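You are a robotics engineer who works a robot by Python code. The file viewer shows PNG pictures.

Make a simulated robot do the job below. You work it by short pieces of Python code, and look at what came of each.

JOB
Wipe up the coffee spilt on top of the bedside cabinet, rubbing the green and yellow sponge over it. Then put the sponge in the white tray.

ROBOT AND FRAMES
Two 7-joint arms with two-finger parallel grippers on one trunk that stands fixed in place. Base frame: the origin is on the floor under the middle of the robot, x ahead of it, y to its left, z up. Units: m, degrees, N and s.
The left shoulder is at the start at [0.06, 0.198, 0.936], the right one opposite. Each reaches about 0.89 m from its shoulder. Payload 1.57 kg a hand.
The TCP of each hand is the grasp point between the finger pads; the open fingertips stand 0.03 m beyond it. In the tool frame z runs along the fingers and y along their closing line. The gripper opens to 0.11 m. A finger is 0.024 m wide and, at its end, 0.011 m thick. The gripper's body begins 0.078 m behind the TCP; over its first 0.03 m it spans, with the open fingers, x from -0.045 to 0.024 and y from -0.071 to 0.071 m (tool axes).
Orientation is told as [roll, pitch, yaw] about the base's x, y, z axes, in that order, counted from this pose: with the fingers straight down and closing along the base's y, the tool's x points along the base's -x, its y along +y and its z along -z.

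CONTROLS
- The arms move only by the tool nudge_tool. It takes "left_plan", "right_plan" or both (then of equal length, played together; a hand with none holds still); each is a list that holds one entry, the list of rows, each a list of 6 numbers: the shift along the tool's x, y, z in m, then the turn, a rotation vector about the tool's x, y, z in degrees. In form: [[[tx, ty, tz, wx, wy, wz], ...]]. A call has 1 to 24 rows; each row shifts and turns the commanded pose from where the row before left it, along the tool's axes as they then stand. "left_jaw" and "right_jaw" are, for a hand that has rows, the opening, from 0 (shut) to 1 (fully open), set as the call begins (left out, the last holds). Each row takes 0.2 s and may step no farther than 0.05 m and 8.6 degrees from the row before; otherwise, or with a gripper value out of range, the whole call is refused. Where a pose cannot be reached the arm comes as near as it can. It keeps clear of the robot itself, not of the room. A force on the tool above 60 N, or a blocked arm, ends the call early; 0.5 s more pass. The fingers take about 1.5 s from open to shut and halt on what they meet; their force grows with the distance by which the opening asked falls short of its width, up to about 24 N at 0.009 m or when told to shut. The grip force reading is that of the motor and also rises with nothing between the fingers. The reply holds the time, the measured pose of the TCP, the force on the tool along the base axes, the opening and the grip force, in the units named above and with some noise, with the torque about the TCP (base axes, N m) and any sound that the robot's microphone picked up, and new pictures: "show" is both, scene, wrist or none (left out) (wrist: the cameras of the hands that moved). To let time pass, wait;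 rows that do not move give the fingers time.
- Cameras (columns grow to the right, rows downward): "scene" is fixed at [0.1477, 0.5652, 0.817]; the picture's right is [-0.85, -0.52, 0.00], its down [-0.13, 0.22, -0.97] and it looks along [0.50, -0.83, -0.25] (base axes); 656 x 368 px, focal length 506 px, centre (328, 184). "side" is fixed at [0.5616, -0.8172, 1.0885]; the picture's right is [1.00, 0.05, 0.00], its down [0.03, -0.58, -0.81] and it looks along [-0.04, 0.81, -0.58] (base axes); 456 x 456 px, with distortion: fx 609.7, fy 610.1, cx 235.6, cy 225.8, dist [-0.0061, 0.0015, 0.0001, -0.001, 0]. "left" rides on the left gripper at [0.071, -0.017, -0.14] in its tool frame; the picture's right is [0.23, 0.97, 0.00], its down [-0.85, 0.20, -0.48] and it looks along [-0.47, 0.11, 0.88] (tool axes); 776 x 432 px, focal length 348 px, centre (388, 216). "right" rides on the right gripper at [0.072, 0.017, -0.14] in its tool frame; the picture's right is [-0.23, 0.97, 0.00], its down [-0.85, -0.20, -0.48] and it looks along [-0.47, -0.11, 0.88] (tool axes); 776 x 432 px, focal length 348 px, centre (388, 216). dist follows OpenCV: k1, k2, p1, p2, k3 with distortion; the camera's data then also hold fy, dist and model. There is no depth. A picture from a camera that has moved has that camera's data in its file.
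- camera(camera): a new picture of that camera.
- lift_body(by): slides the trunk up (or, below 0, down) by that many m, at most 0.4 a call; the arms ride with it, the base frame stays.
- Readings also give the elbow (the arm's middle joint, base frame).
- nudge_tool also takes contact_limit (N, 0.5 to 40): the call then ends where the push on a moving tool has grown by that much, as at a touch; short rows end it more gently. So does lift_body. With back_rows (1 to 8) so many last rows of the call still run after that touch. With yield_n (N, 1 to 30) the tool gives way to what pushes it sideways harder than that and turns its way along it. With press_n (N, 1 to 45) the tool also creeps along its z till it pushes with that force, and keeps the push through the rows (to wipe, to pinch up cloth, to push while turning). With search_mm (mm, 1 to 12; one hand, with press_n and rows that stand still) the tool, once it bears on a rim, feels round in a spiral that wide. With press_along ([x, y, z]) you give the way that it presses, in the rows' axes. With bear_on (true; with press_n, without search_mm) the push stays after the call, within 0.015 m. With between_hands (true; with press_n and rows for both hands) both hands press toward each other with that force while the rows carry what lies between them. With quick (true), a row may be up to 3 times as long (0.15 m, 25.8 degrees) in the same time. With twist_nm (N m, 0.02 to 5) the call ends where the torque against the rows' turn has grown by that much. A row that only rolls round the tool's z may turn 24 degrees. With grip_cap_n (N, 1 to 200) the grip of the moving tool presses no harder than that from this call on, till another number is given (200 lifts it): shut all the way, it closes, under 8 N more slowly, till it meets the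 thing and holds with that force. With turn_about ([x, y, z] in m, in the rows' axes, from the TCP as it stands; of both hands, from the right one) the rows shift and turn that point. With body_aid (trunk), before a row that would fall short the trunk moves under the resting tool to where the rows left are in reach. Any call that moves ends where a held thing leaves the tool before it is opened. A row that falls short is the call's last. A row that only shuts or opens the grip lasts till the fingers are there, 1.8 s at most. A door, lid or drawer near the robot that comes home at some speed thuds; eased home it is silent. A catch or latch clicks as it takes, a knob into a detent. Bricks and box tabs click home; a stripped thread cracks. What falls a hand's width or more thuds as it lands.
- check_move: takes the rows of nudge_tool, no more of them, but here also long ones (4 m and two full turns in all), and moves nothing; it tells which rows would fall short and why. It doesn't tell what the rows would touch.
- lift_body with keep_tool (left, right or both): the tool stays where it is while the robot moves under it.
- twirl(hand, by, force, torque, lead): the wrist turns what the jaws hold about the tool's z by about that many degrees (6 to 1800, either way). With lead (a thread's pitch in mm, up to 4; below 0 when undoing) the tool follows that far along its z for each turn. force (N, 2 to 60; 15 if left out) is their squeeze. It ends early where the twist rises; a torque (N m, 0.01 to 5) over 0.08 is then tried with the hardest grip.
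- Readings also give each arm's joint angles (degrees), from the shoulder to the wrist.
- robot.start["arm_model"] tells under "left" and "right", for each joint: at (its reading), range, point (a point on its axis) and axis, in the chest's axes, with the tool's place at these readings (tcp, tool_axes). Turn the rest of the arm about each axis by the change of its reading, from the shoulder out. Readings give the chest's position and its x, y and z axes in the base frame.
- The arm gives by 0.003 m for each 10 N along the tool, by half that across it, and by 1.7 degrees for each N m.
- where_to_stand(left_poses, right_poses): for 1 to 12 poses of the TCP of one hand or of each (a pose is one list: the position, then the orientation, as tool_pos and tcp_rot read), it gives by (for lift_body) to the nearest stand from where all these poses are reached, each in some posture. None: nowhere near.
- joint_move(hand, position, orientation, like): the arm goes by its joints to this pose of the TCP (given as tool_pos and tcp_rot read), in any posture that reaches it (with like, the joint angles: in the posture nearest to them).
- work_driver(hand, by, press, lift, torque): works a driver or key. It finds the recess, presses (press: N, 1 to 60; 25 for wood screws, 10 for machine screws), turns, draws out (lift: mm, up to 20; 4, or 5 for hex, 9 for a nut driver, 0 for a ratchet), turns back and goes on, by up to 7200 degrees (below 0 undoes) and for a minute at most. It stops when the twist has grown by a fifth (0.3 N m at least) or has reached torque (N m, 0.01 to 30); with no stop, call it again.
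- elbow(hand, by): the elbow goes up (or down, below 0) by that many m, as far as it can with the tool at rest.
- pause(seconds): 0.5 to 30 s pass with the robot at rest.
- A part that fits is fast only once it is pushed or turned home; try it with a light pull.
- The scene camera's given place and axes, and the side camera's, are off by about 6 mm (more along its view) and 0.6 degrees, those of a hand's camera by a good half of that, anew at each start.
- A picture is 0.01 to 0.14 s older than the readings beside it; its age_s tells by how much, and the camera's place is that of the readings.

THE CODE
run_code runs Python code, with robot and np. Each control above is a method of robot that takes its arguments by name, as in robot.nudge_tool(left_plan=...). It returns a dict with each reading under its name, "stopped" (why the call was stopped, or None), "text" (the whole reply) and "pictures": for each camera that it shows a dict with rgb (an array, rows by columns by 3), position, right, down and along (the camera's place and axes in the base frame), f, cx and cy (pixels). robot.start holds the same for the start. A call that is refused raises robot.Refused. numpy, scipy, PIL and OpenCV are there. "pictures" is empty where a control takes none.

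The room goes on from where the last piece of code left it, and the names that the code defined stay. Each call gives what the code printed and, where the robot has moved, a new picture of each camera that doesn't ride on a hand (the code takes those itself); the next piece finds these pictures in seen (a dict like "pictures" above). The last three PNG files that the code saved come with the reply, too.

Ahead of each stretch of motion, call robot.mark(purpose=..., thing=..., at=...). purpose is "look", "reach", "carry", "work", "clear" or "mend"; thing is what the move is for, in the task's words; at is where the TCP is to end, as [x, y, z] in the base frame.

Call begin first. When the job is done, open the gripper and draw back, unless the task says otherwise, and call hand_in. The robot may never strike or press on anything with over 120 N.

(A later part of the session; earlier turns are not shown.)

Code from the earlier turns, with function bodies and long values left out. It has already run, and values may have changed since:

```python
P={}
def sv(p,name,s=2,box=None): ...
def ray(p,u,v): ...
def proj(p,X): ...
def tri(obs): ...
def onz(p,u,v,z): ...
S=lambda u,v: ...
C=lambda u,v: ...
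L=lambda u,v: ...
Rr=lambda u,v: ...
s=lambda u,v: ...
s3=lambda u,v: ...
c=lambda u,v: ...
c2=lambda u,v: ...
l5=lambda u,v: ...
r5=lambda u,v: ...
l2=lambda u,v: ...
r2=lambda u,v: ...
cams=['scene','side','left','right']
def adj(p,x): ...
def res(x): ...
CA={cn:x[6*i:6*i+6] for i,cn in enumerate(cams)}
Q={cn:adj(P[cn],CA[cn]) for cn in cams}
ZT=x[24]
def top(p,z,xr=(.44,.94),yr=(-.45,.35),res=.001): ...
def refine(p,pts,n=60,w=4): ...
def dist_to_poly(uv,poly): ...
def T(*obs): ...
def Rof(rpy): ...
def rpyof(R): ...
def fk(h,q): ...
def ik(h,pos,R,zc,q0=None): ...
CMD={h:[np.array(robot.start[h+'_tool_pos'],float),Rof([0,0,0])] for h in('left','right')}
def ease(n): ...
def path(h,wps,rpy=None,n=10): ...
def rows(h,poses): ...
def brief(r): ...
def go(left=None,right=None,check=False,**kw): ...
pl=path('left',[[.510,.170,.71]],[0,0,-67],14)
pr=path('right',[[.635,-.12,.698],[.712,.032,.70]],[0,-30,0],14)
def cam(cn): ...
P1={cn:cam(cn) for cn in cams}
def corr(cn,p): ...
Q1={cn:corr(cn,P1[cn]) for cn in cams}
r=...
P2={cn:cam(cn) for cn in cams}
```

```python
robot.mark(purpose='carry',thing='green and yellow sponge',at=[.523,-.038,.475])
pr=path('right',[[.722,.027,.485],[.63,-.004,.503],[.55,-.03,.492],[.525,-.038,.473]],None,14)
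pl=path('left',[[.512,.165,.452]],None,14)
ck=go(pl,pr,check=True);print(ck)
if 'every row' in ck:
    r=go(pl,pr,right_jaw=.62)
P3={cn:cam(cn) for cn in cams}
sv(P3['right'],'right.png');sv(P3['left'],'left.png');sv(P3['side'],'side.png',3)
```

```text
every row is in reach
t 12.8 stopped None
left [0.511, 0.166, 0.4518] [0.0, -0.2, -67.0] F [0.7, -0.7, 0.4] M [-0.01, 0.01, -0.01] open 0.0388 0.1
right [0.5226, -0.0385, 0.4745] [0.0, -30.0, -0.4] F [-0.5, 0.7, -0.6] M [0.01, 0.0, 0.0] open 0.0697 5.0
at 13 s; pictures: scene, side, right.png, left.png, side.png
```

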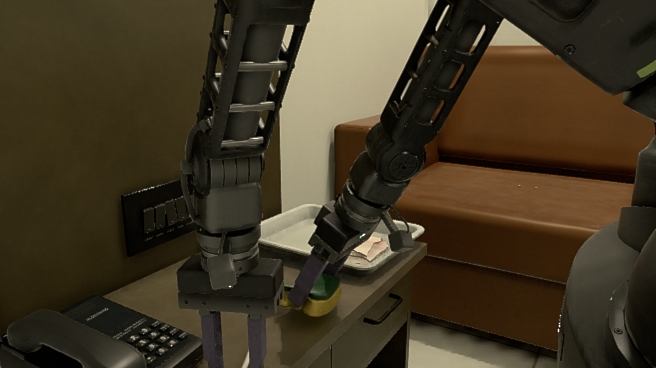

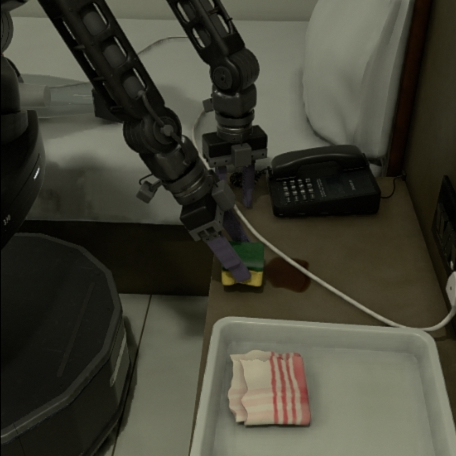

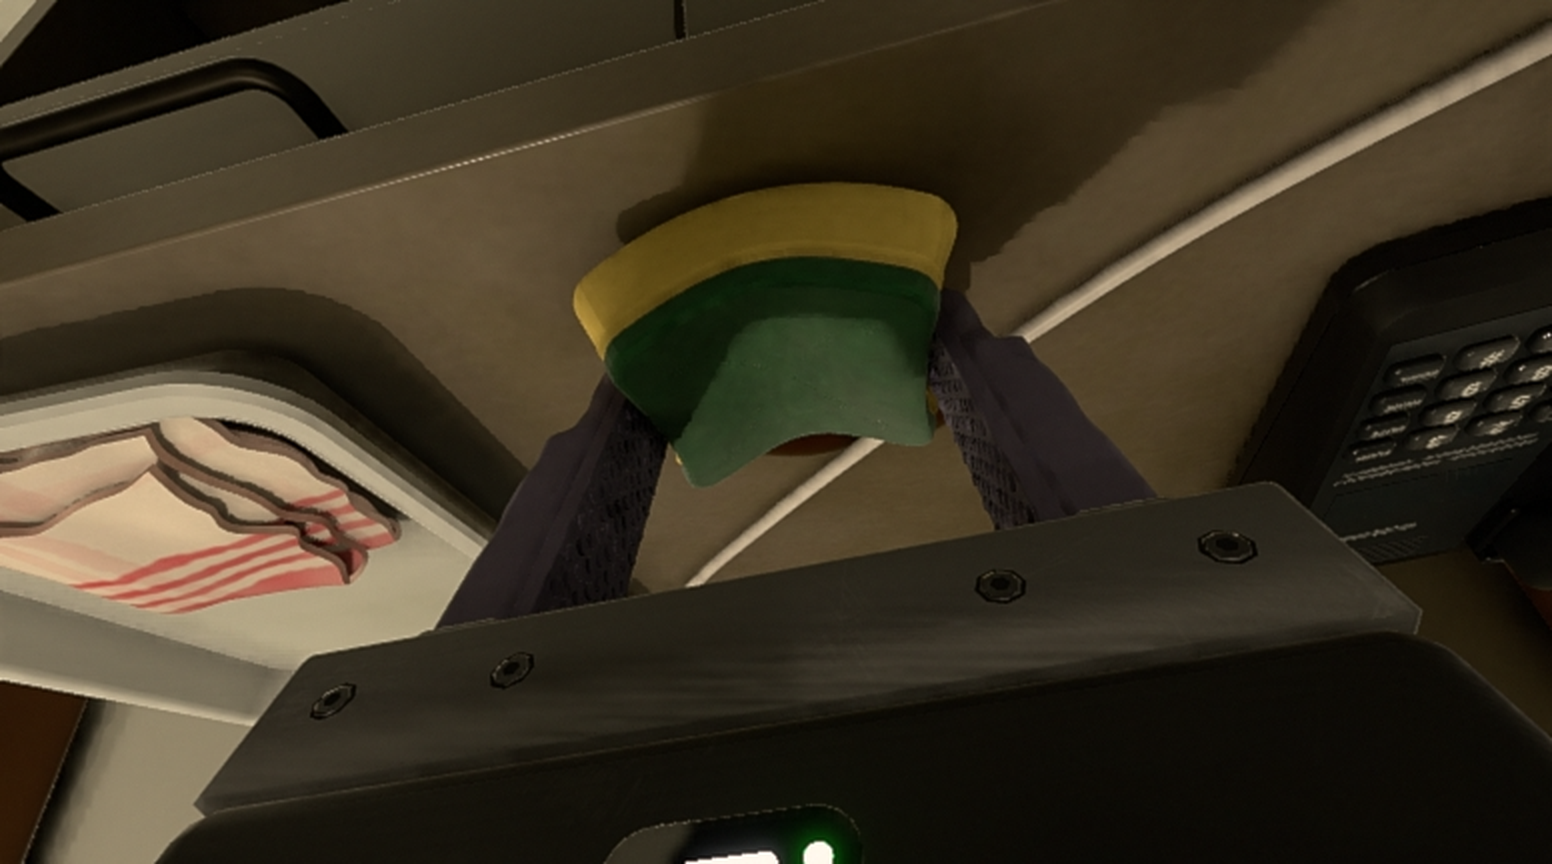

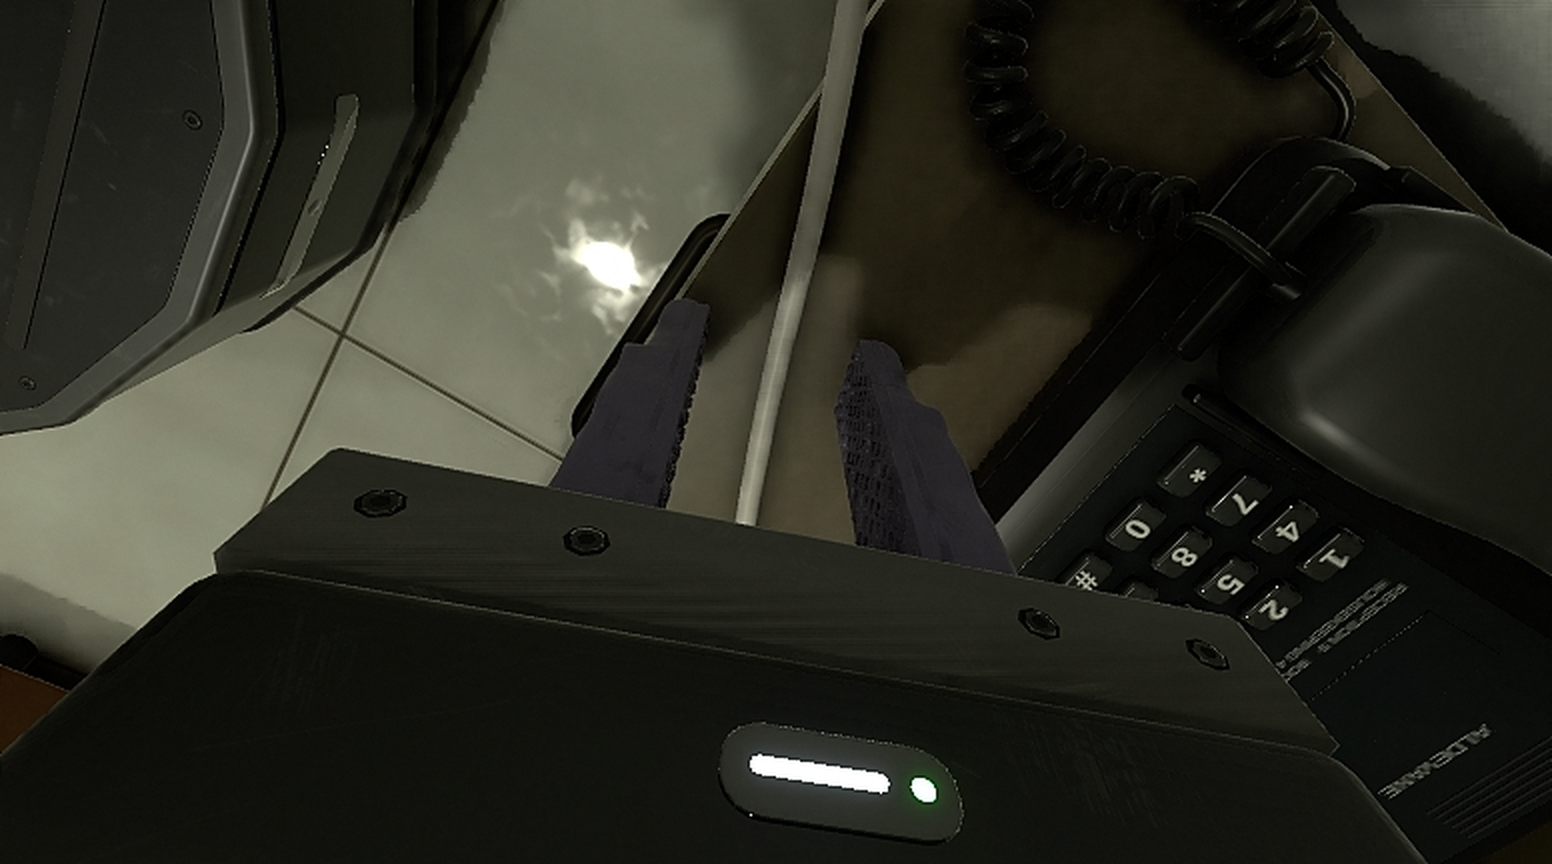

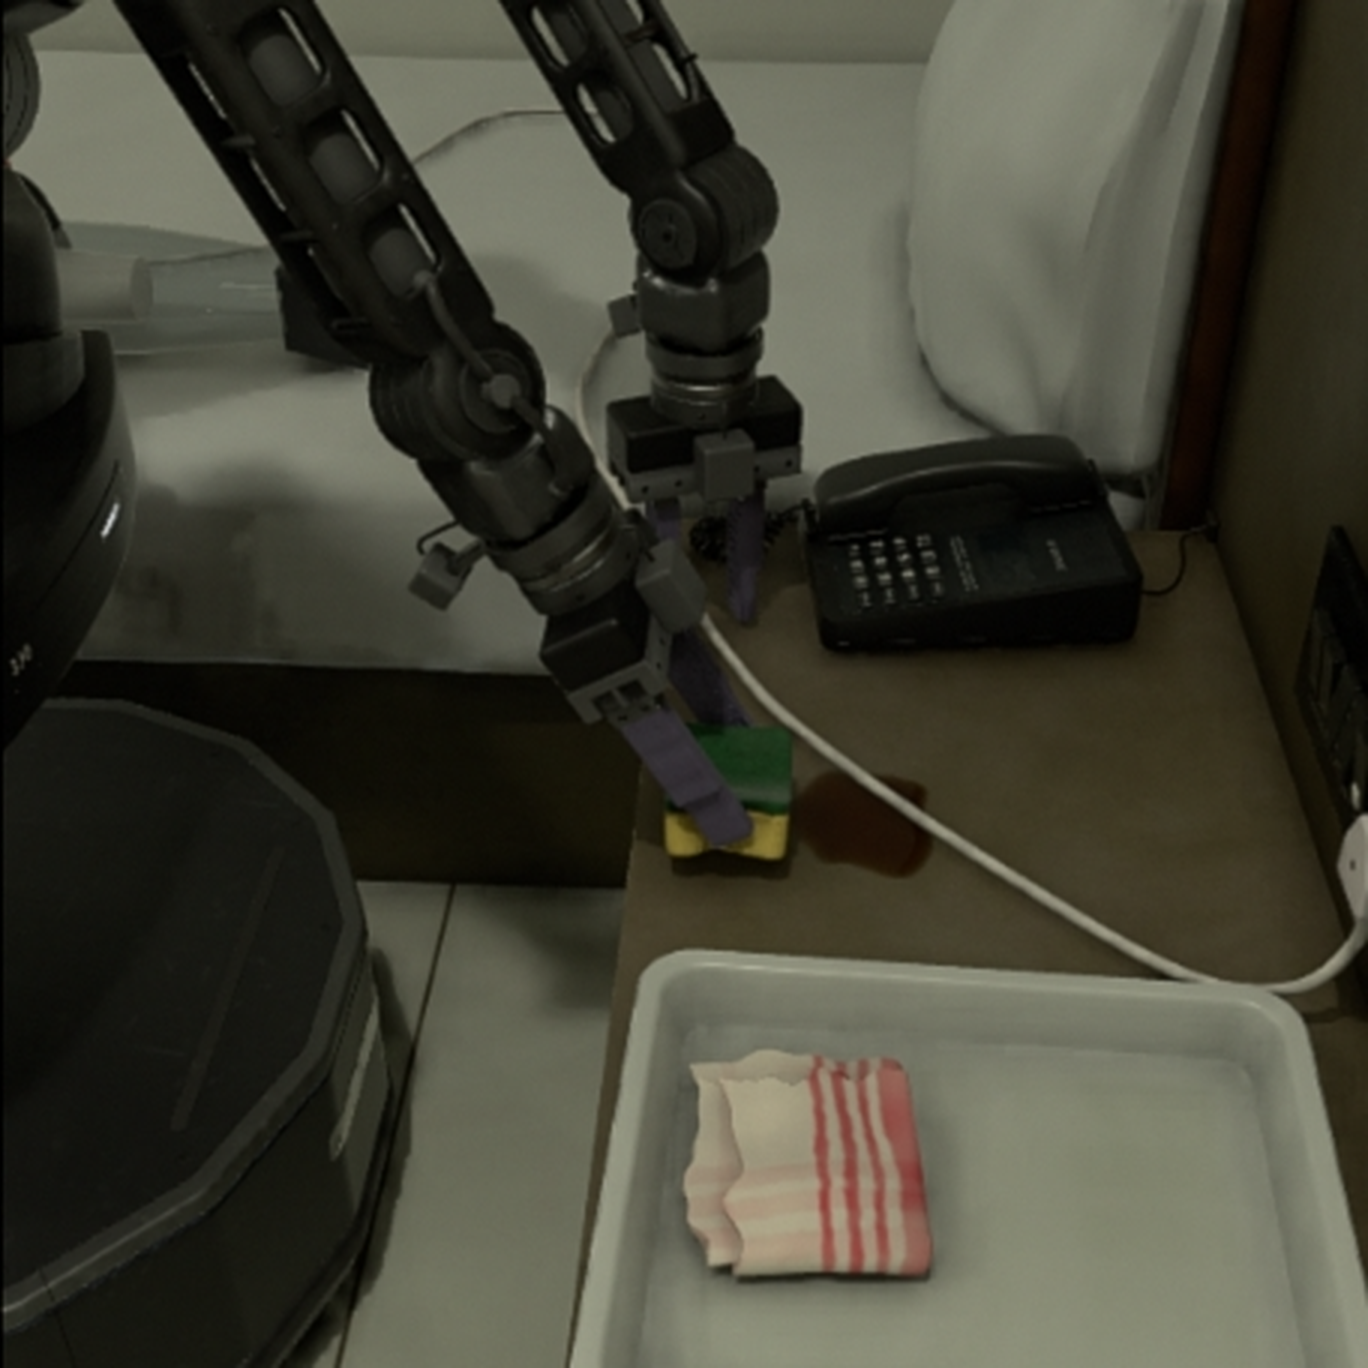

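```python
robot.mark(purpose='reach',thing='white lead lying across the coffee',at=[.511,.165,.446])
r=go(left=path('left',[[.512,.165,.4458]],None,3),contact_limit=3)
print(r['text'][:300])
r=robot.nudge_tool(left_plan=[[[0]*6]],left_jaw=0,grip_cap_n=12);brief(r)
P4={cn:cam(cn) for cn in cams}
sv(P4['left'],'left.png')
```

```text
t 13.7 stopped None
left [0.5093, 0.166, 0.4473] [-0.1, -0.2, -67.0] F [-0.2, 0.5, 0.7] M [0.02, -0.01, -0.02] open 0.0388 0.0
right [0.5228, -0.0385, 0.4745] [0.0, -30.0, -0.4] F [0.6, 0.3, -1.4] M [0.01, 0.01, -0.02] open 0.0697 4.8
t: 13.7
left_tool_pos: [0.5093, 0.166, 0.4473]
left_tcp_rot: [-0.1, -0.2, -67.0]
left_ft_force: [-0.2, 0.5, 0.7]
left_moment: [0.02, -0.01, -0.02]
left_opening: 0.0388
left_finger_force: 0.0
left_joint angles: [-1.7, 44.6, -0.9, 103.7, -33.4, 36.7, -38.1]
left_elbow: [0.3015, 0.26, 0.9421]
right_too
t 16.5 stopped None
left [0.5093, 0.166, 0.4477] [-0.1, -0.2, -67.0] F [-0.1, -0.3, -0.6] M [-0.01, -0.01, -0.04] open 0.0064 12.2
right [0.5227, -0.0385, 0.4745] [0.0, -30.0, -0.4] F [1.3, -0.5, 0.1] M [-0.03, 0.0, -0.02] open 0.0697 4.6
at 17 s; pictures: scene, side, left.png
```

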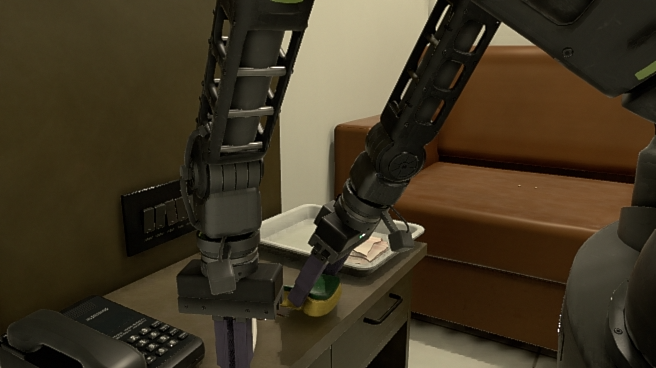

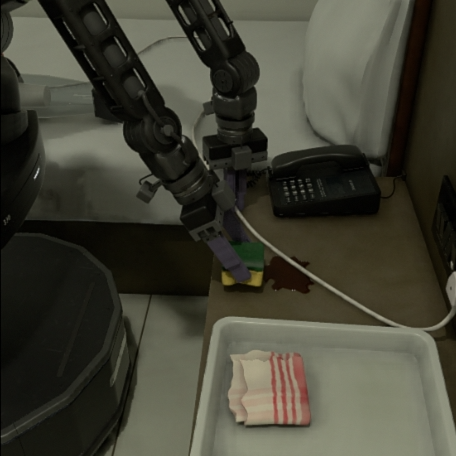

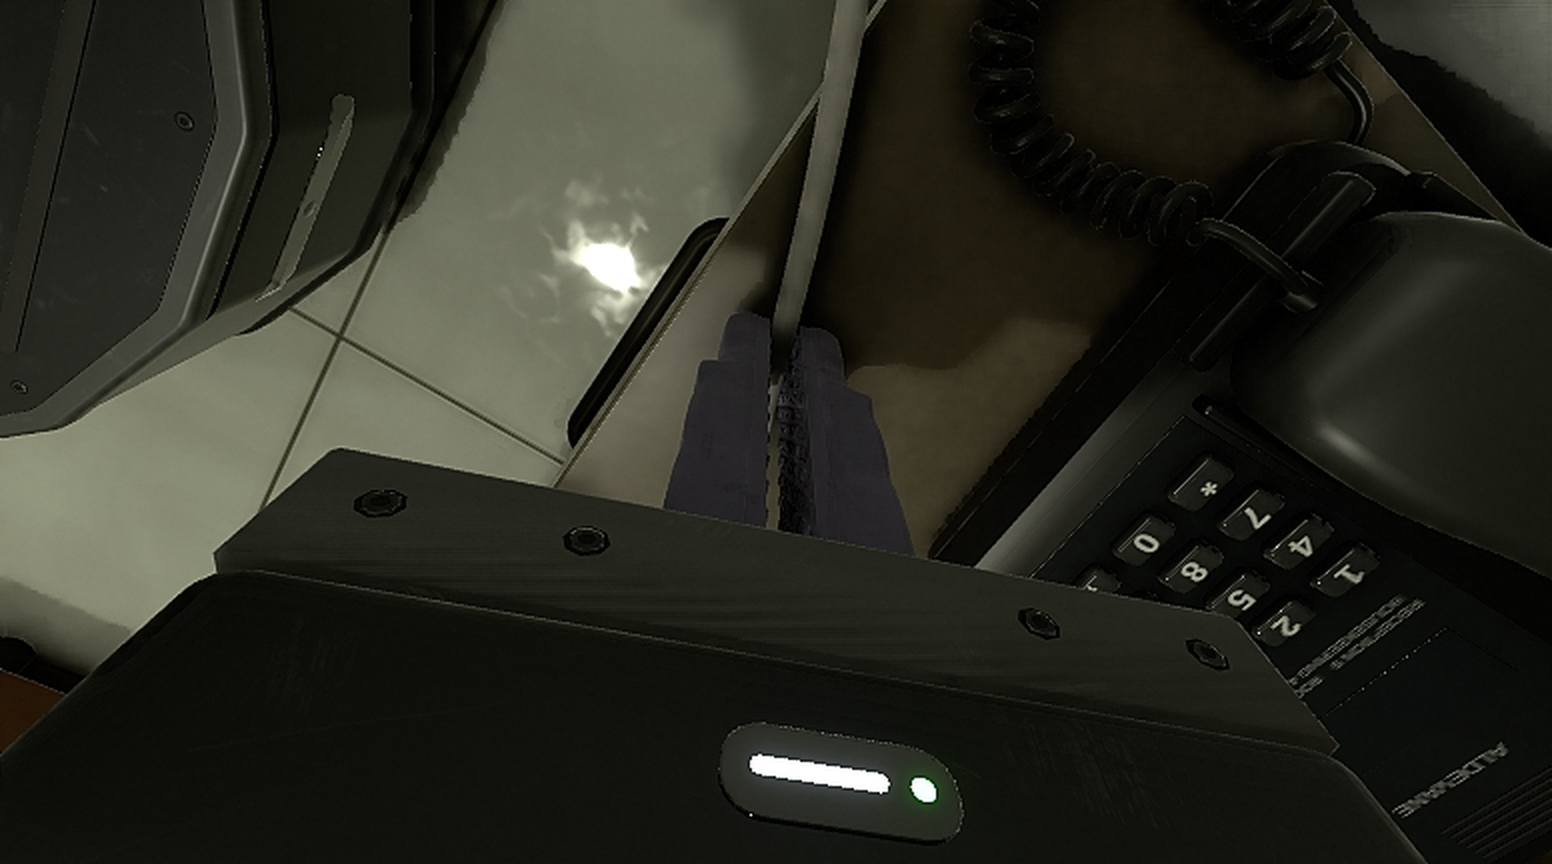

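```python
robot.mark(purpose='carry',thing='white lead lying across the coffee',at=[.618,.232,.57])
pl=path('left',[[.518,.172,.49],[.556,.198,.55],[.62,.232,.57]],[0,0,-50],12)
ck=go(pl,check=True);print(ck)
if 'every row' in ck: r=go(pl)
P5={cn:cam(cn) for cn in cams}
sv(P5['left'],'left.png');sv(P5['side'],'side.png',3);sv(P5['scene'],'scene.png')
```

```text
every row is in reach
t 19.3 stopped None
left [0.6186, 0.232, 0.573] [-0.1, 0.2, -50.0] F [0.5, -0.4, -0.3] M [-0.01, -0.01, 0.02] open 0.0064 11.5
right [0.5227, -0.0385, 0.4746] [0.0, -30.0, -0.4] F [-0.5, 0.5, -0.4] M [0.0, -0.03, 0.03] open 0.0697 5.2
at 19 s; pictures: scene, side, left.png, side.png, scene.png
```

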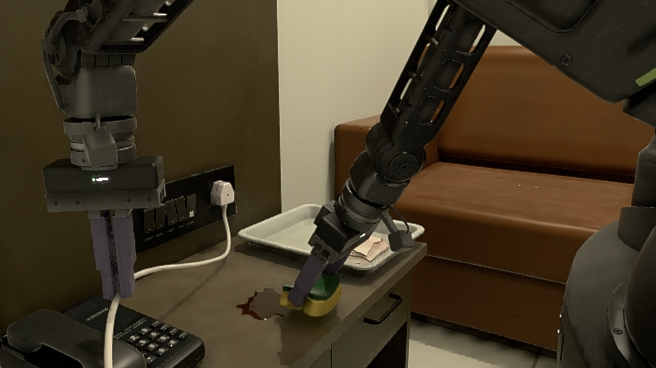

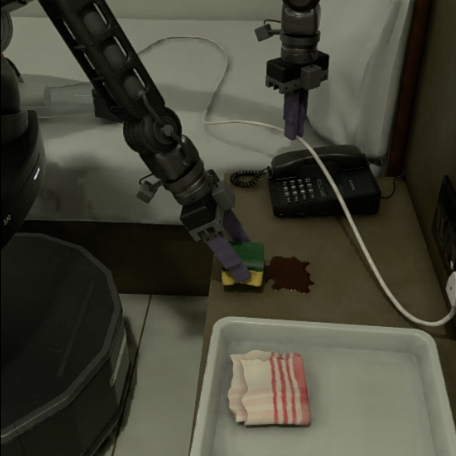

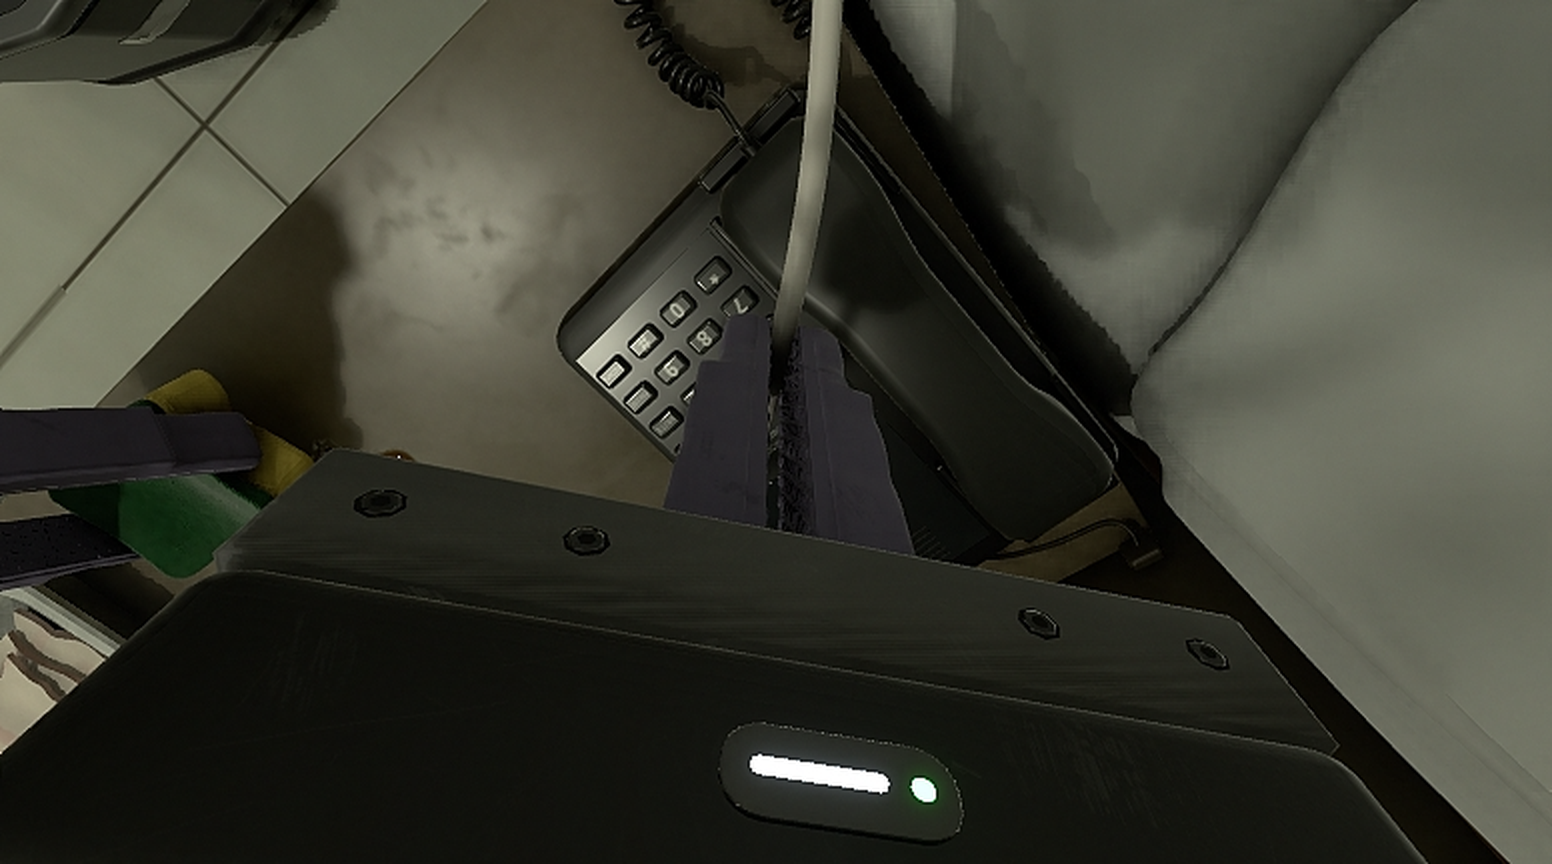

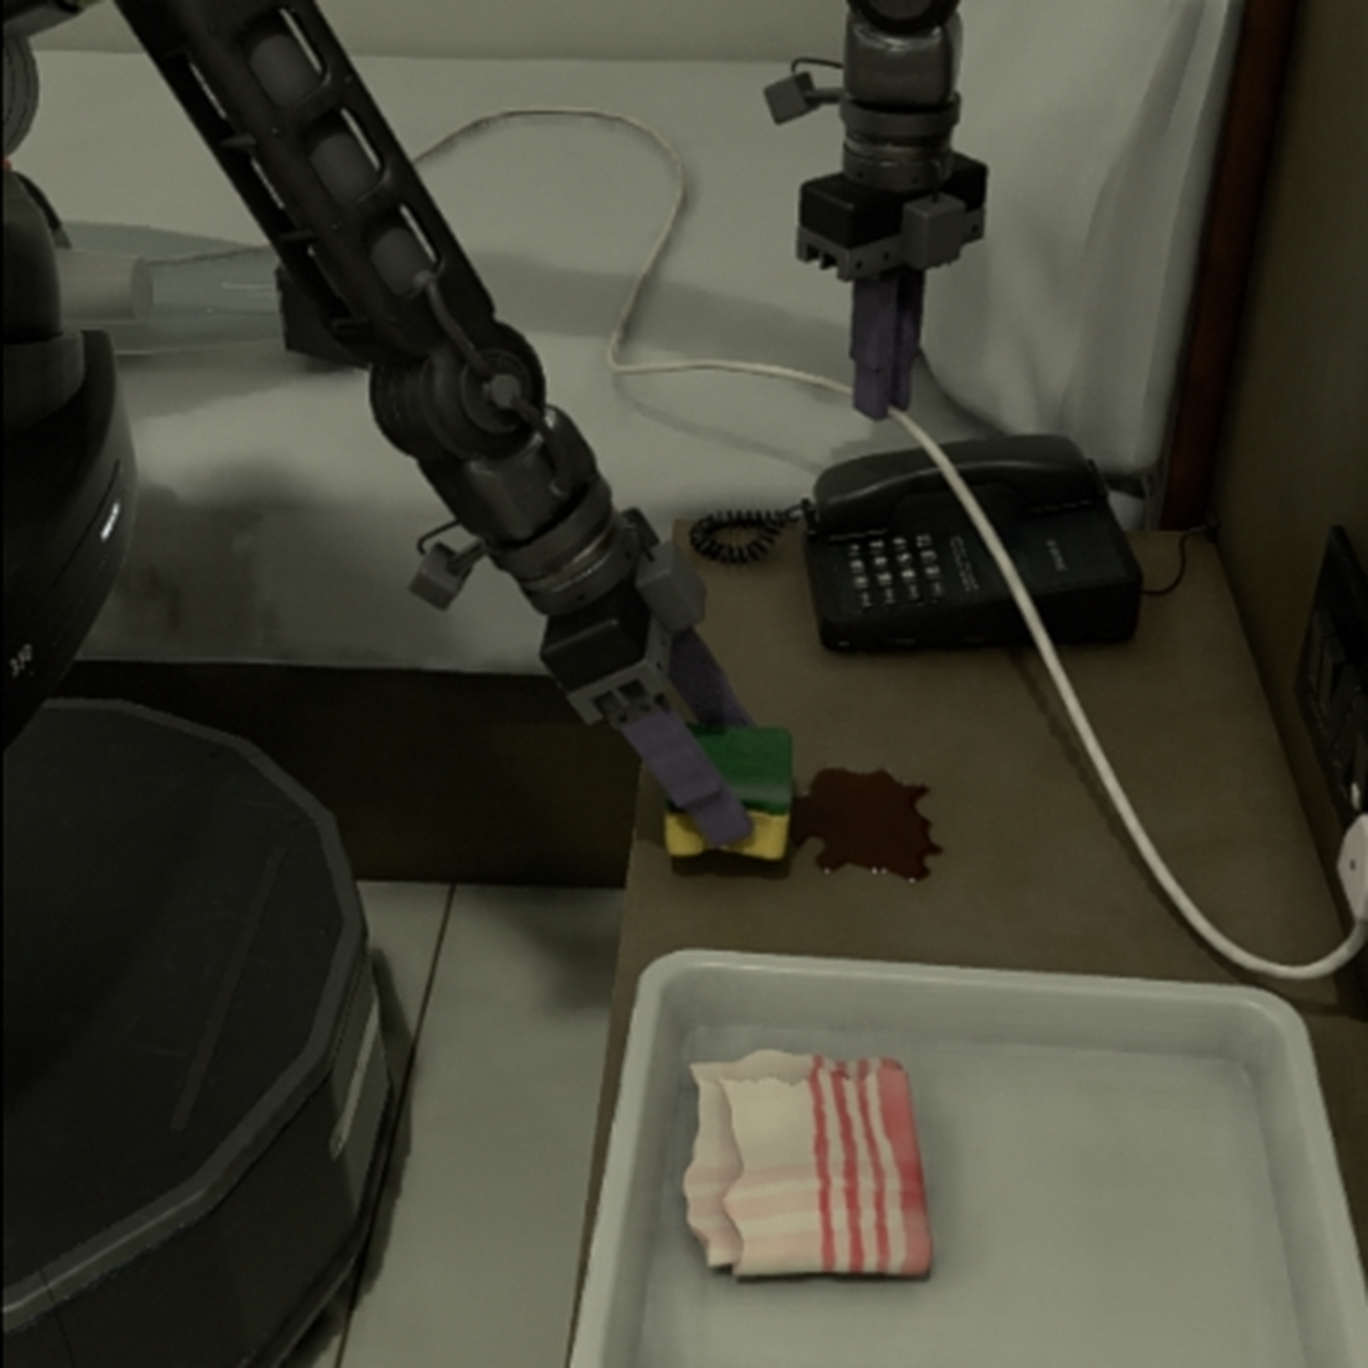

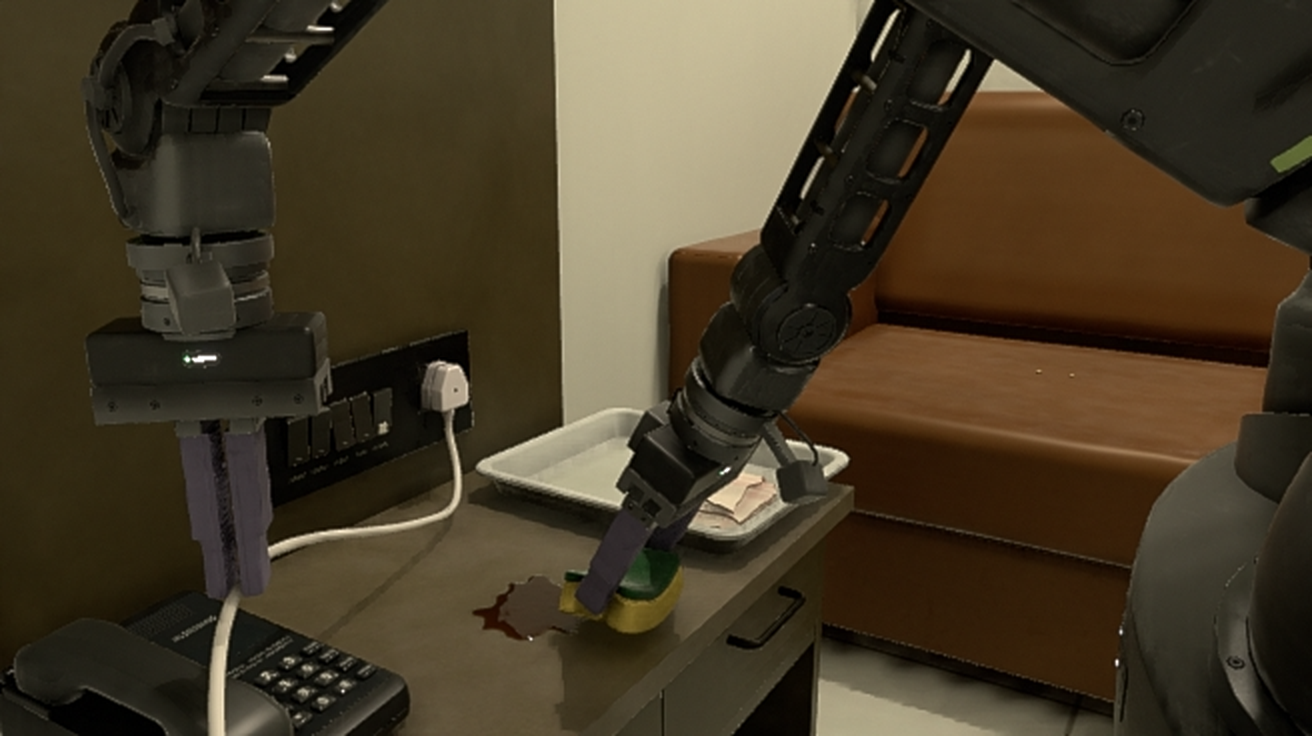

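```python
robot.mark(purpose='work',thing='coffee spilt on the bedside cabinet',at=[.53,-.038,.452])
pr=path('right',[[.532,-.038,.450]],None,5);pr+= [pr[-1]]*2
r=go(right=pr,contact_limit=7)
P6={cn:cam(cn) for cn in cams}
sv(P6['right'],'right.png');sv(P6['side'],'side_c.png',6,(200,160,456,350));sv(P6['scene'],'scene_c.png',6,(200,220,400,368))
```

```text
t 21.0 stopped None
left [0.6185, 0.2319, 0.573] [0.0, 0.1, -50.2] F [-0.5, -0.4, -0.1] M [-0.02, 0.0, 0.01] open 0.0064 11.5
right [0.5311, -0.0372, 0.4537] [0.0, -30.0, -0.4] F [-1.1, -0.2, 2.9] M [-0.03, 0.01, 0.03] open 0.0708 6.7
at 21 s; pictures: scene, side, right.png, side_c.png, scene_c.png
```

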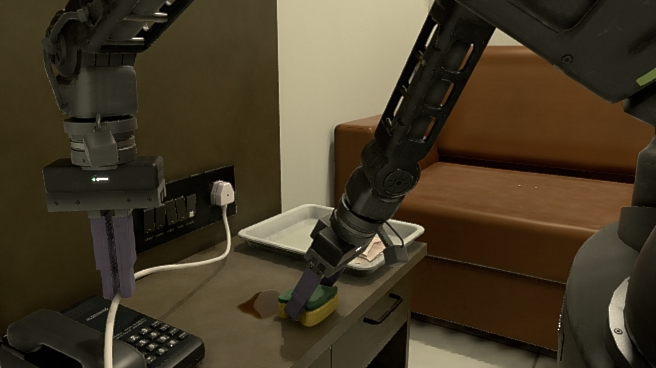

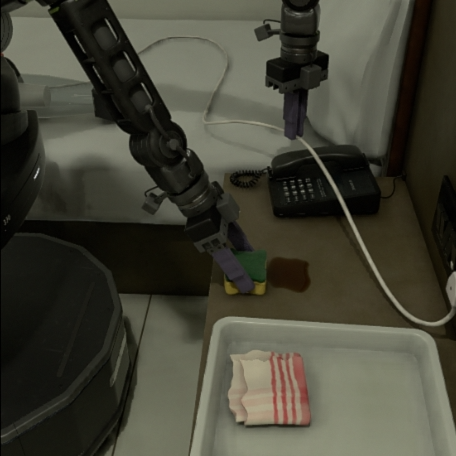

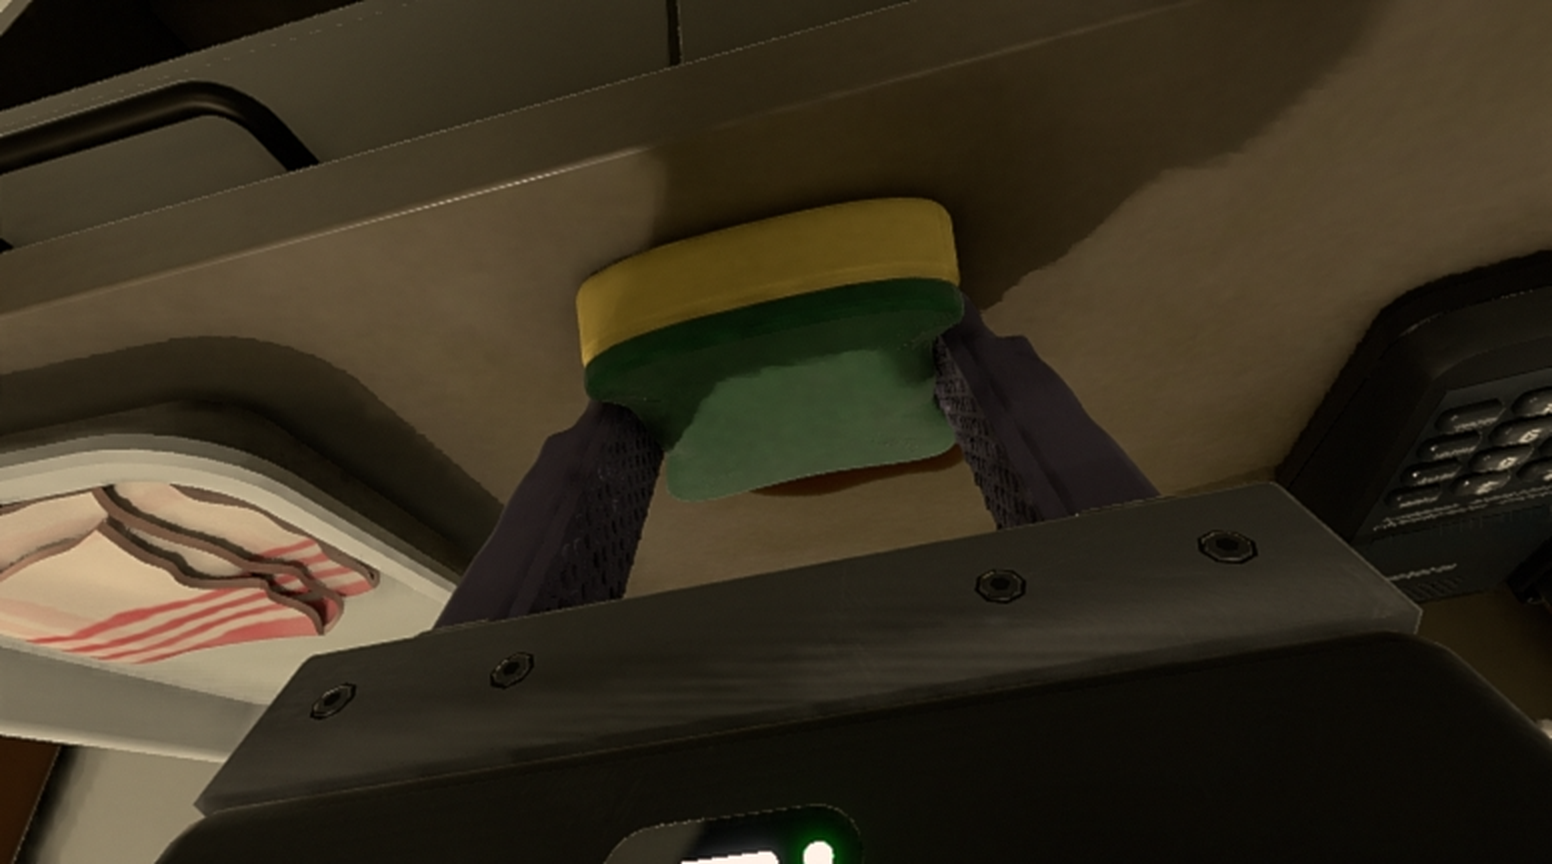

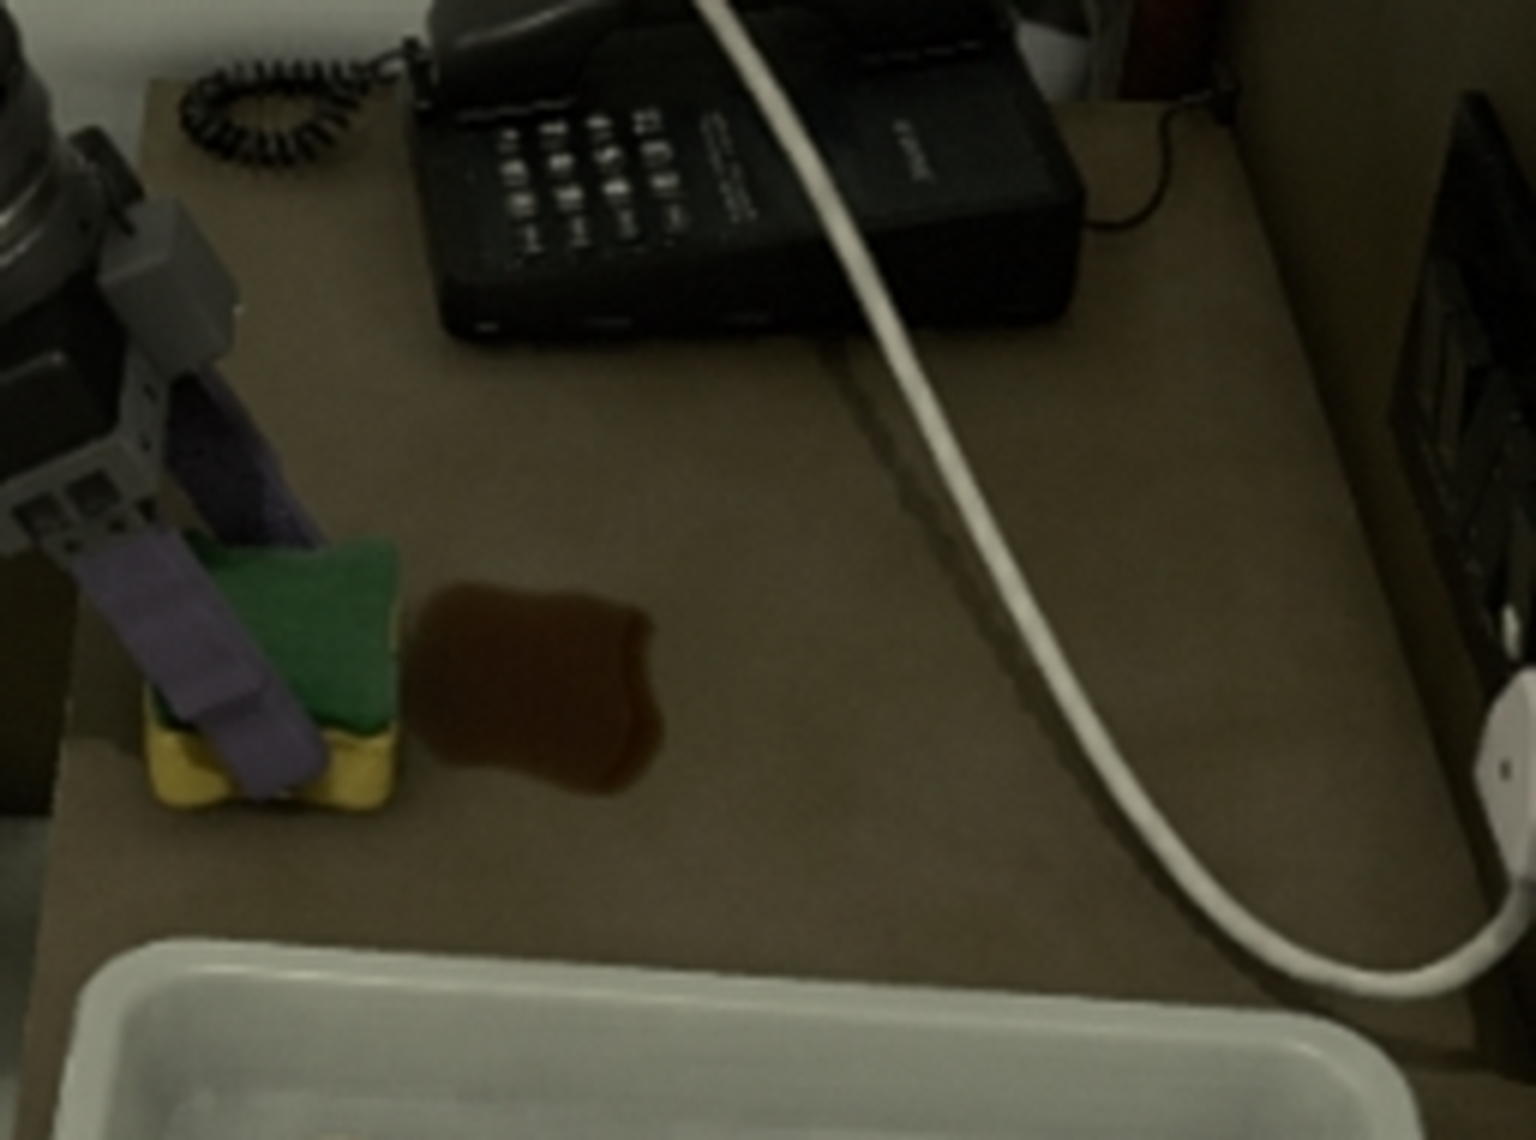

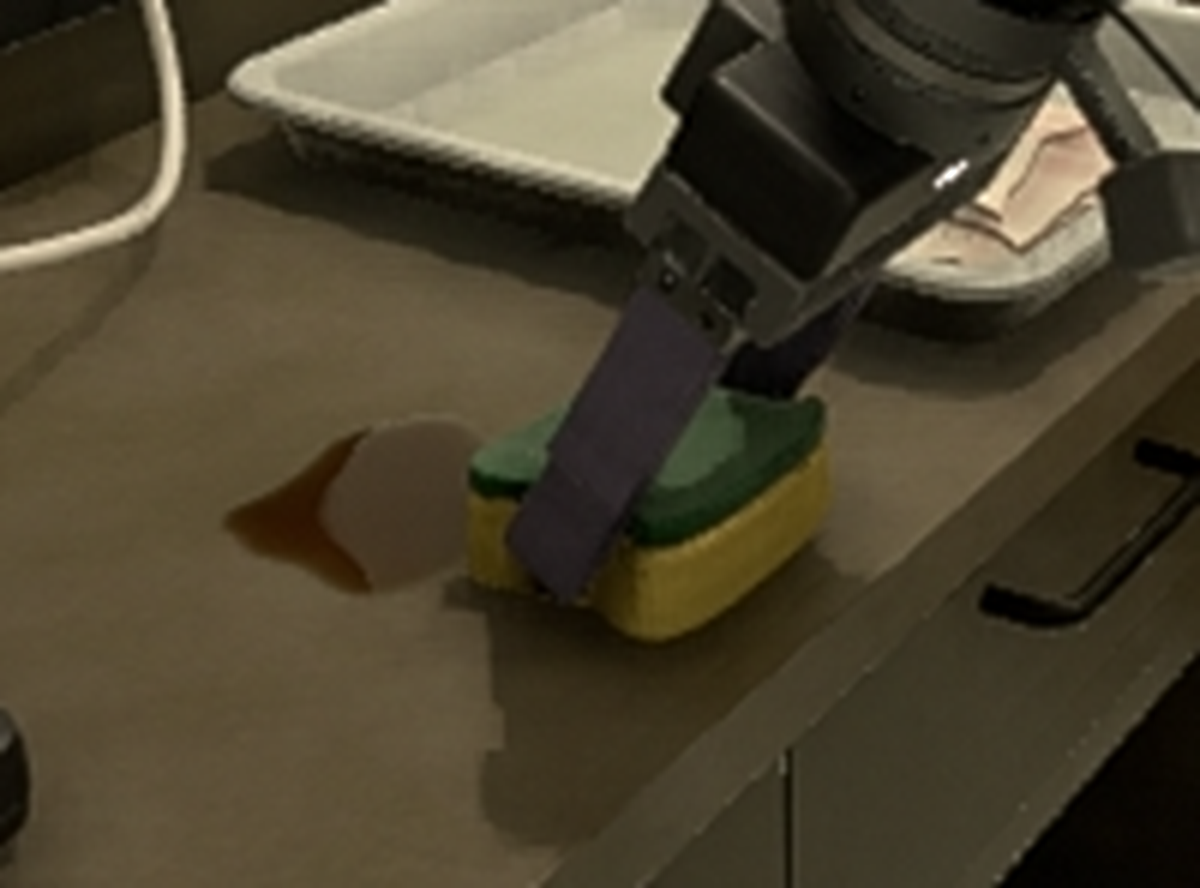

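```python
ZW=.4478
robot.mark(purpose='work',thing='coffee spilt on the bedside cabinet',at=[.655,-.02,.451])
pr=path('right',[[.55,-.038,ZW],[.63,-.038,ZW],[.65,-.033,ZW],[.657,-.02,ZW]],None,14)
r=go(right=pr)
def look():
    global PP
    PP={cn:cam(cn) for cn in cams}
    sv(PP['right'],'right.png');sv(PP['side'],'side_c.png',6,(200,160,456,350));sv(PP['scene'],'scene_c.png',6,(170,220,400,368))
look()
```

```text
t 24.2 stopped None
left [0.6185, 0.2319, 0.5732] [0.0, 0.1, -50.2] F [-1.1, -1.1, -0.7] M [-0.01, 0.0, -0.01] open 0.0064 11.9
right [0.6553, -0.0214, 0.4506] [-0.2, -29.8, -0.2] F [-0.9, -1.6, 3.1] M [-0.06, -0.03, -0.01] open 0.0708 7.0
at 24 s; pictures: scene, side, right.png, side_c.png, scene_c.png
```

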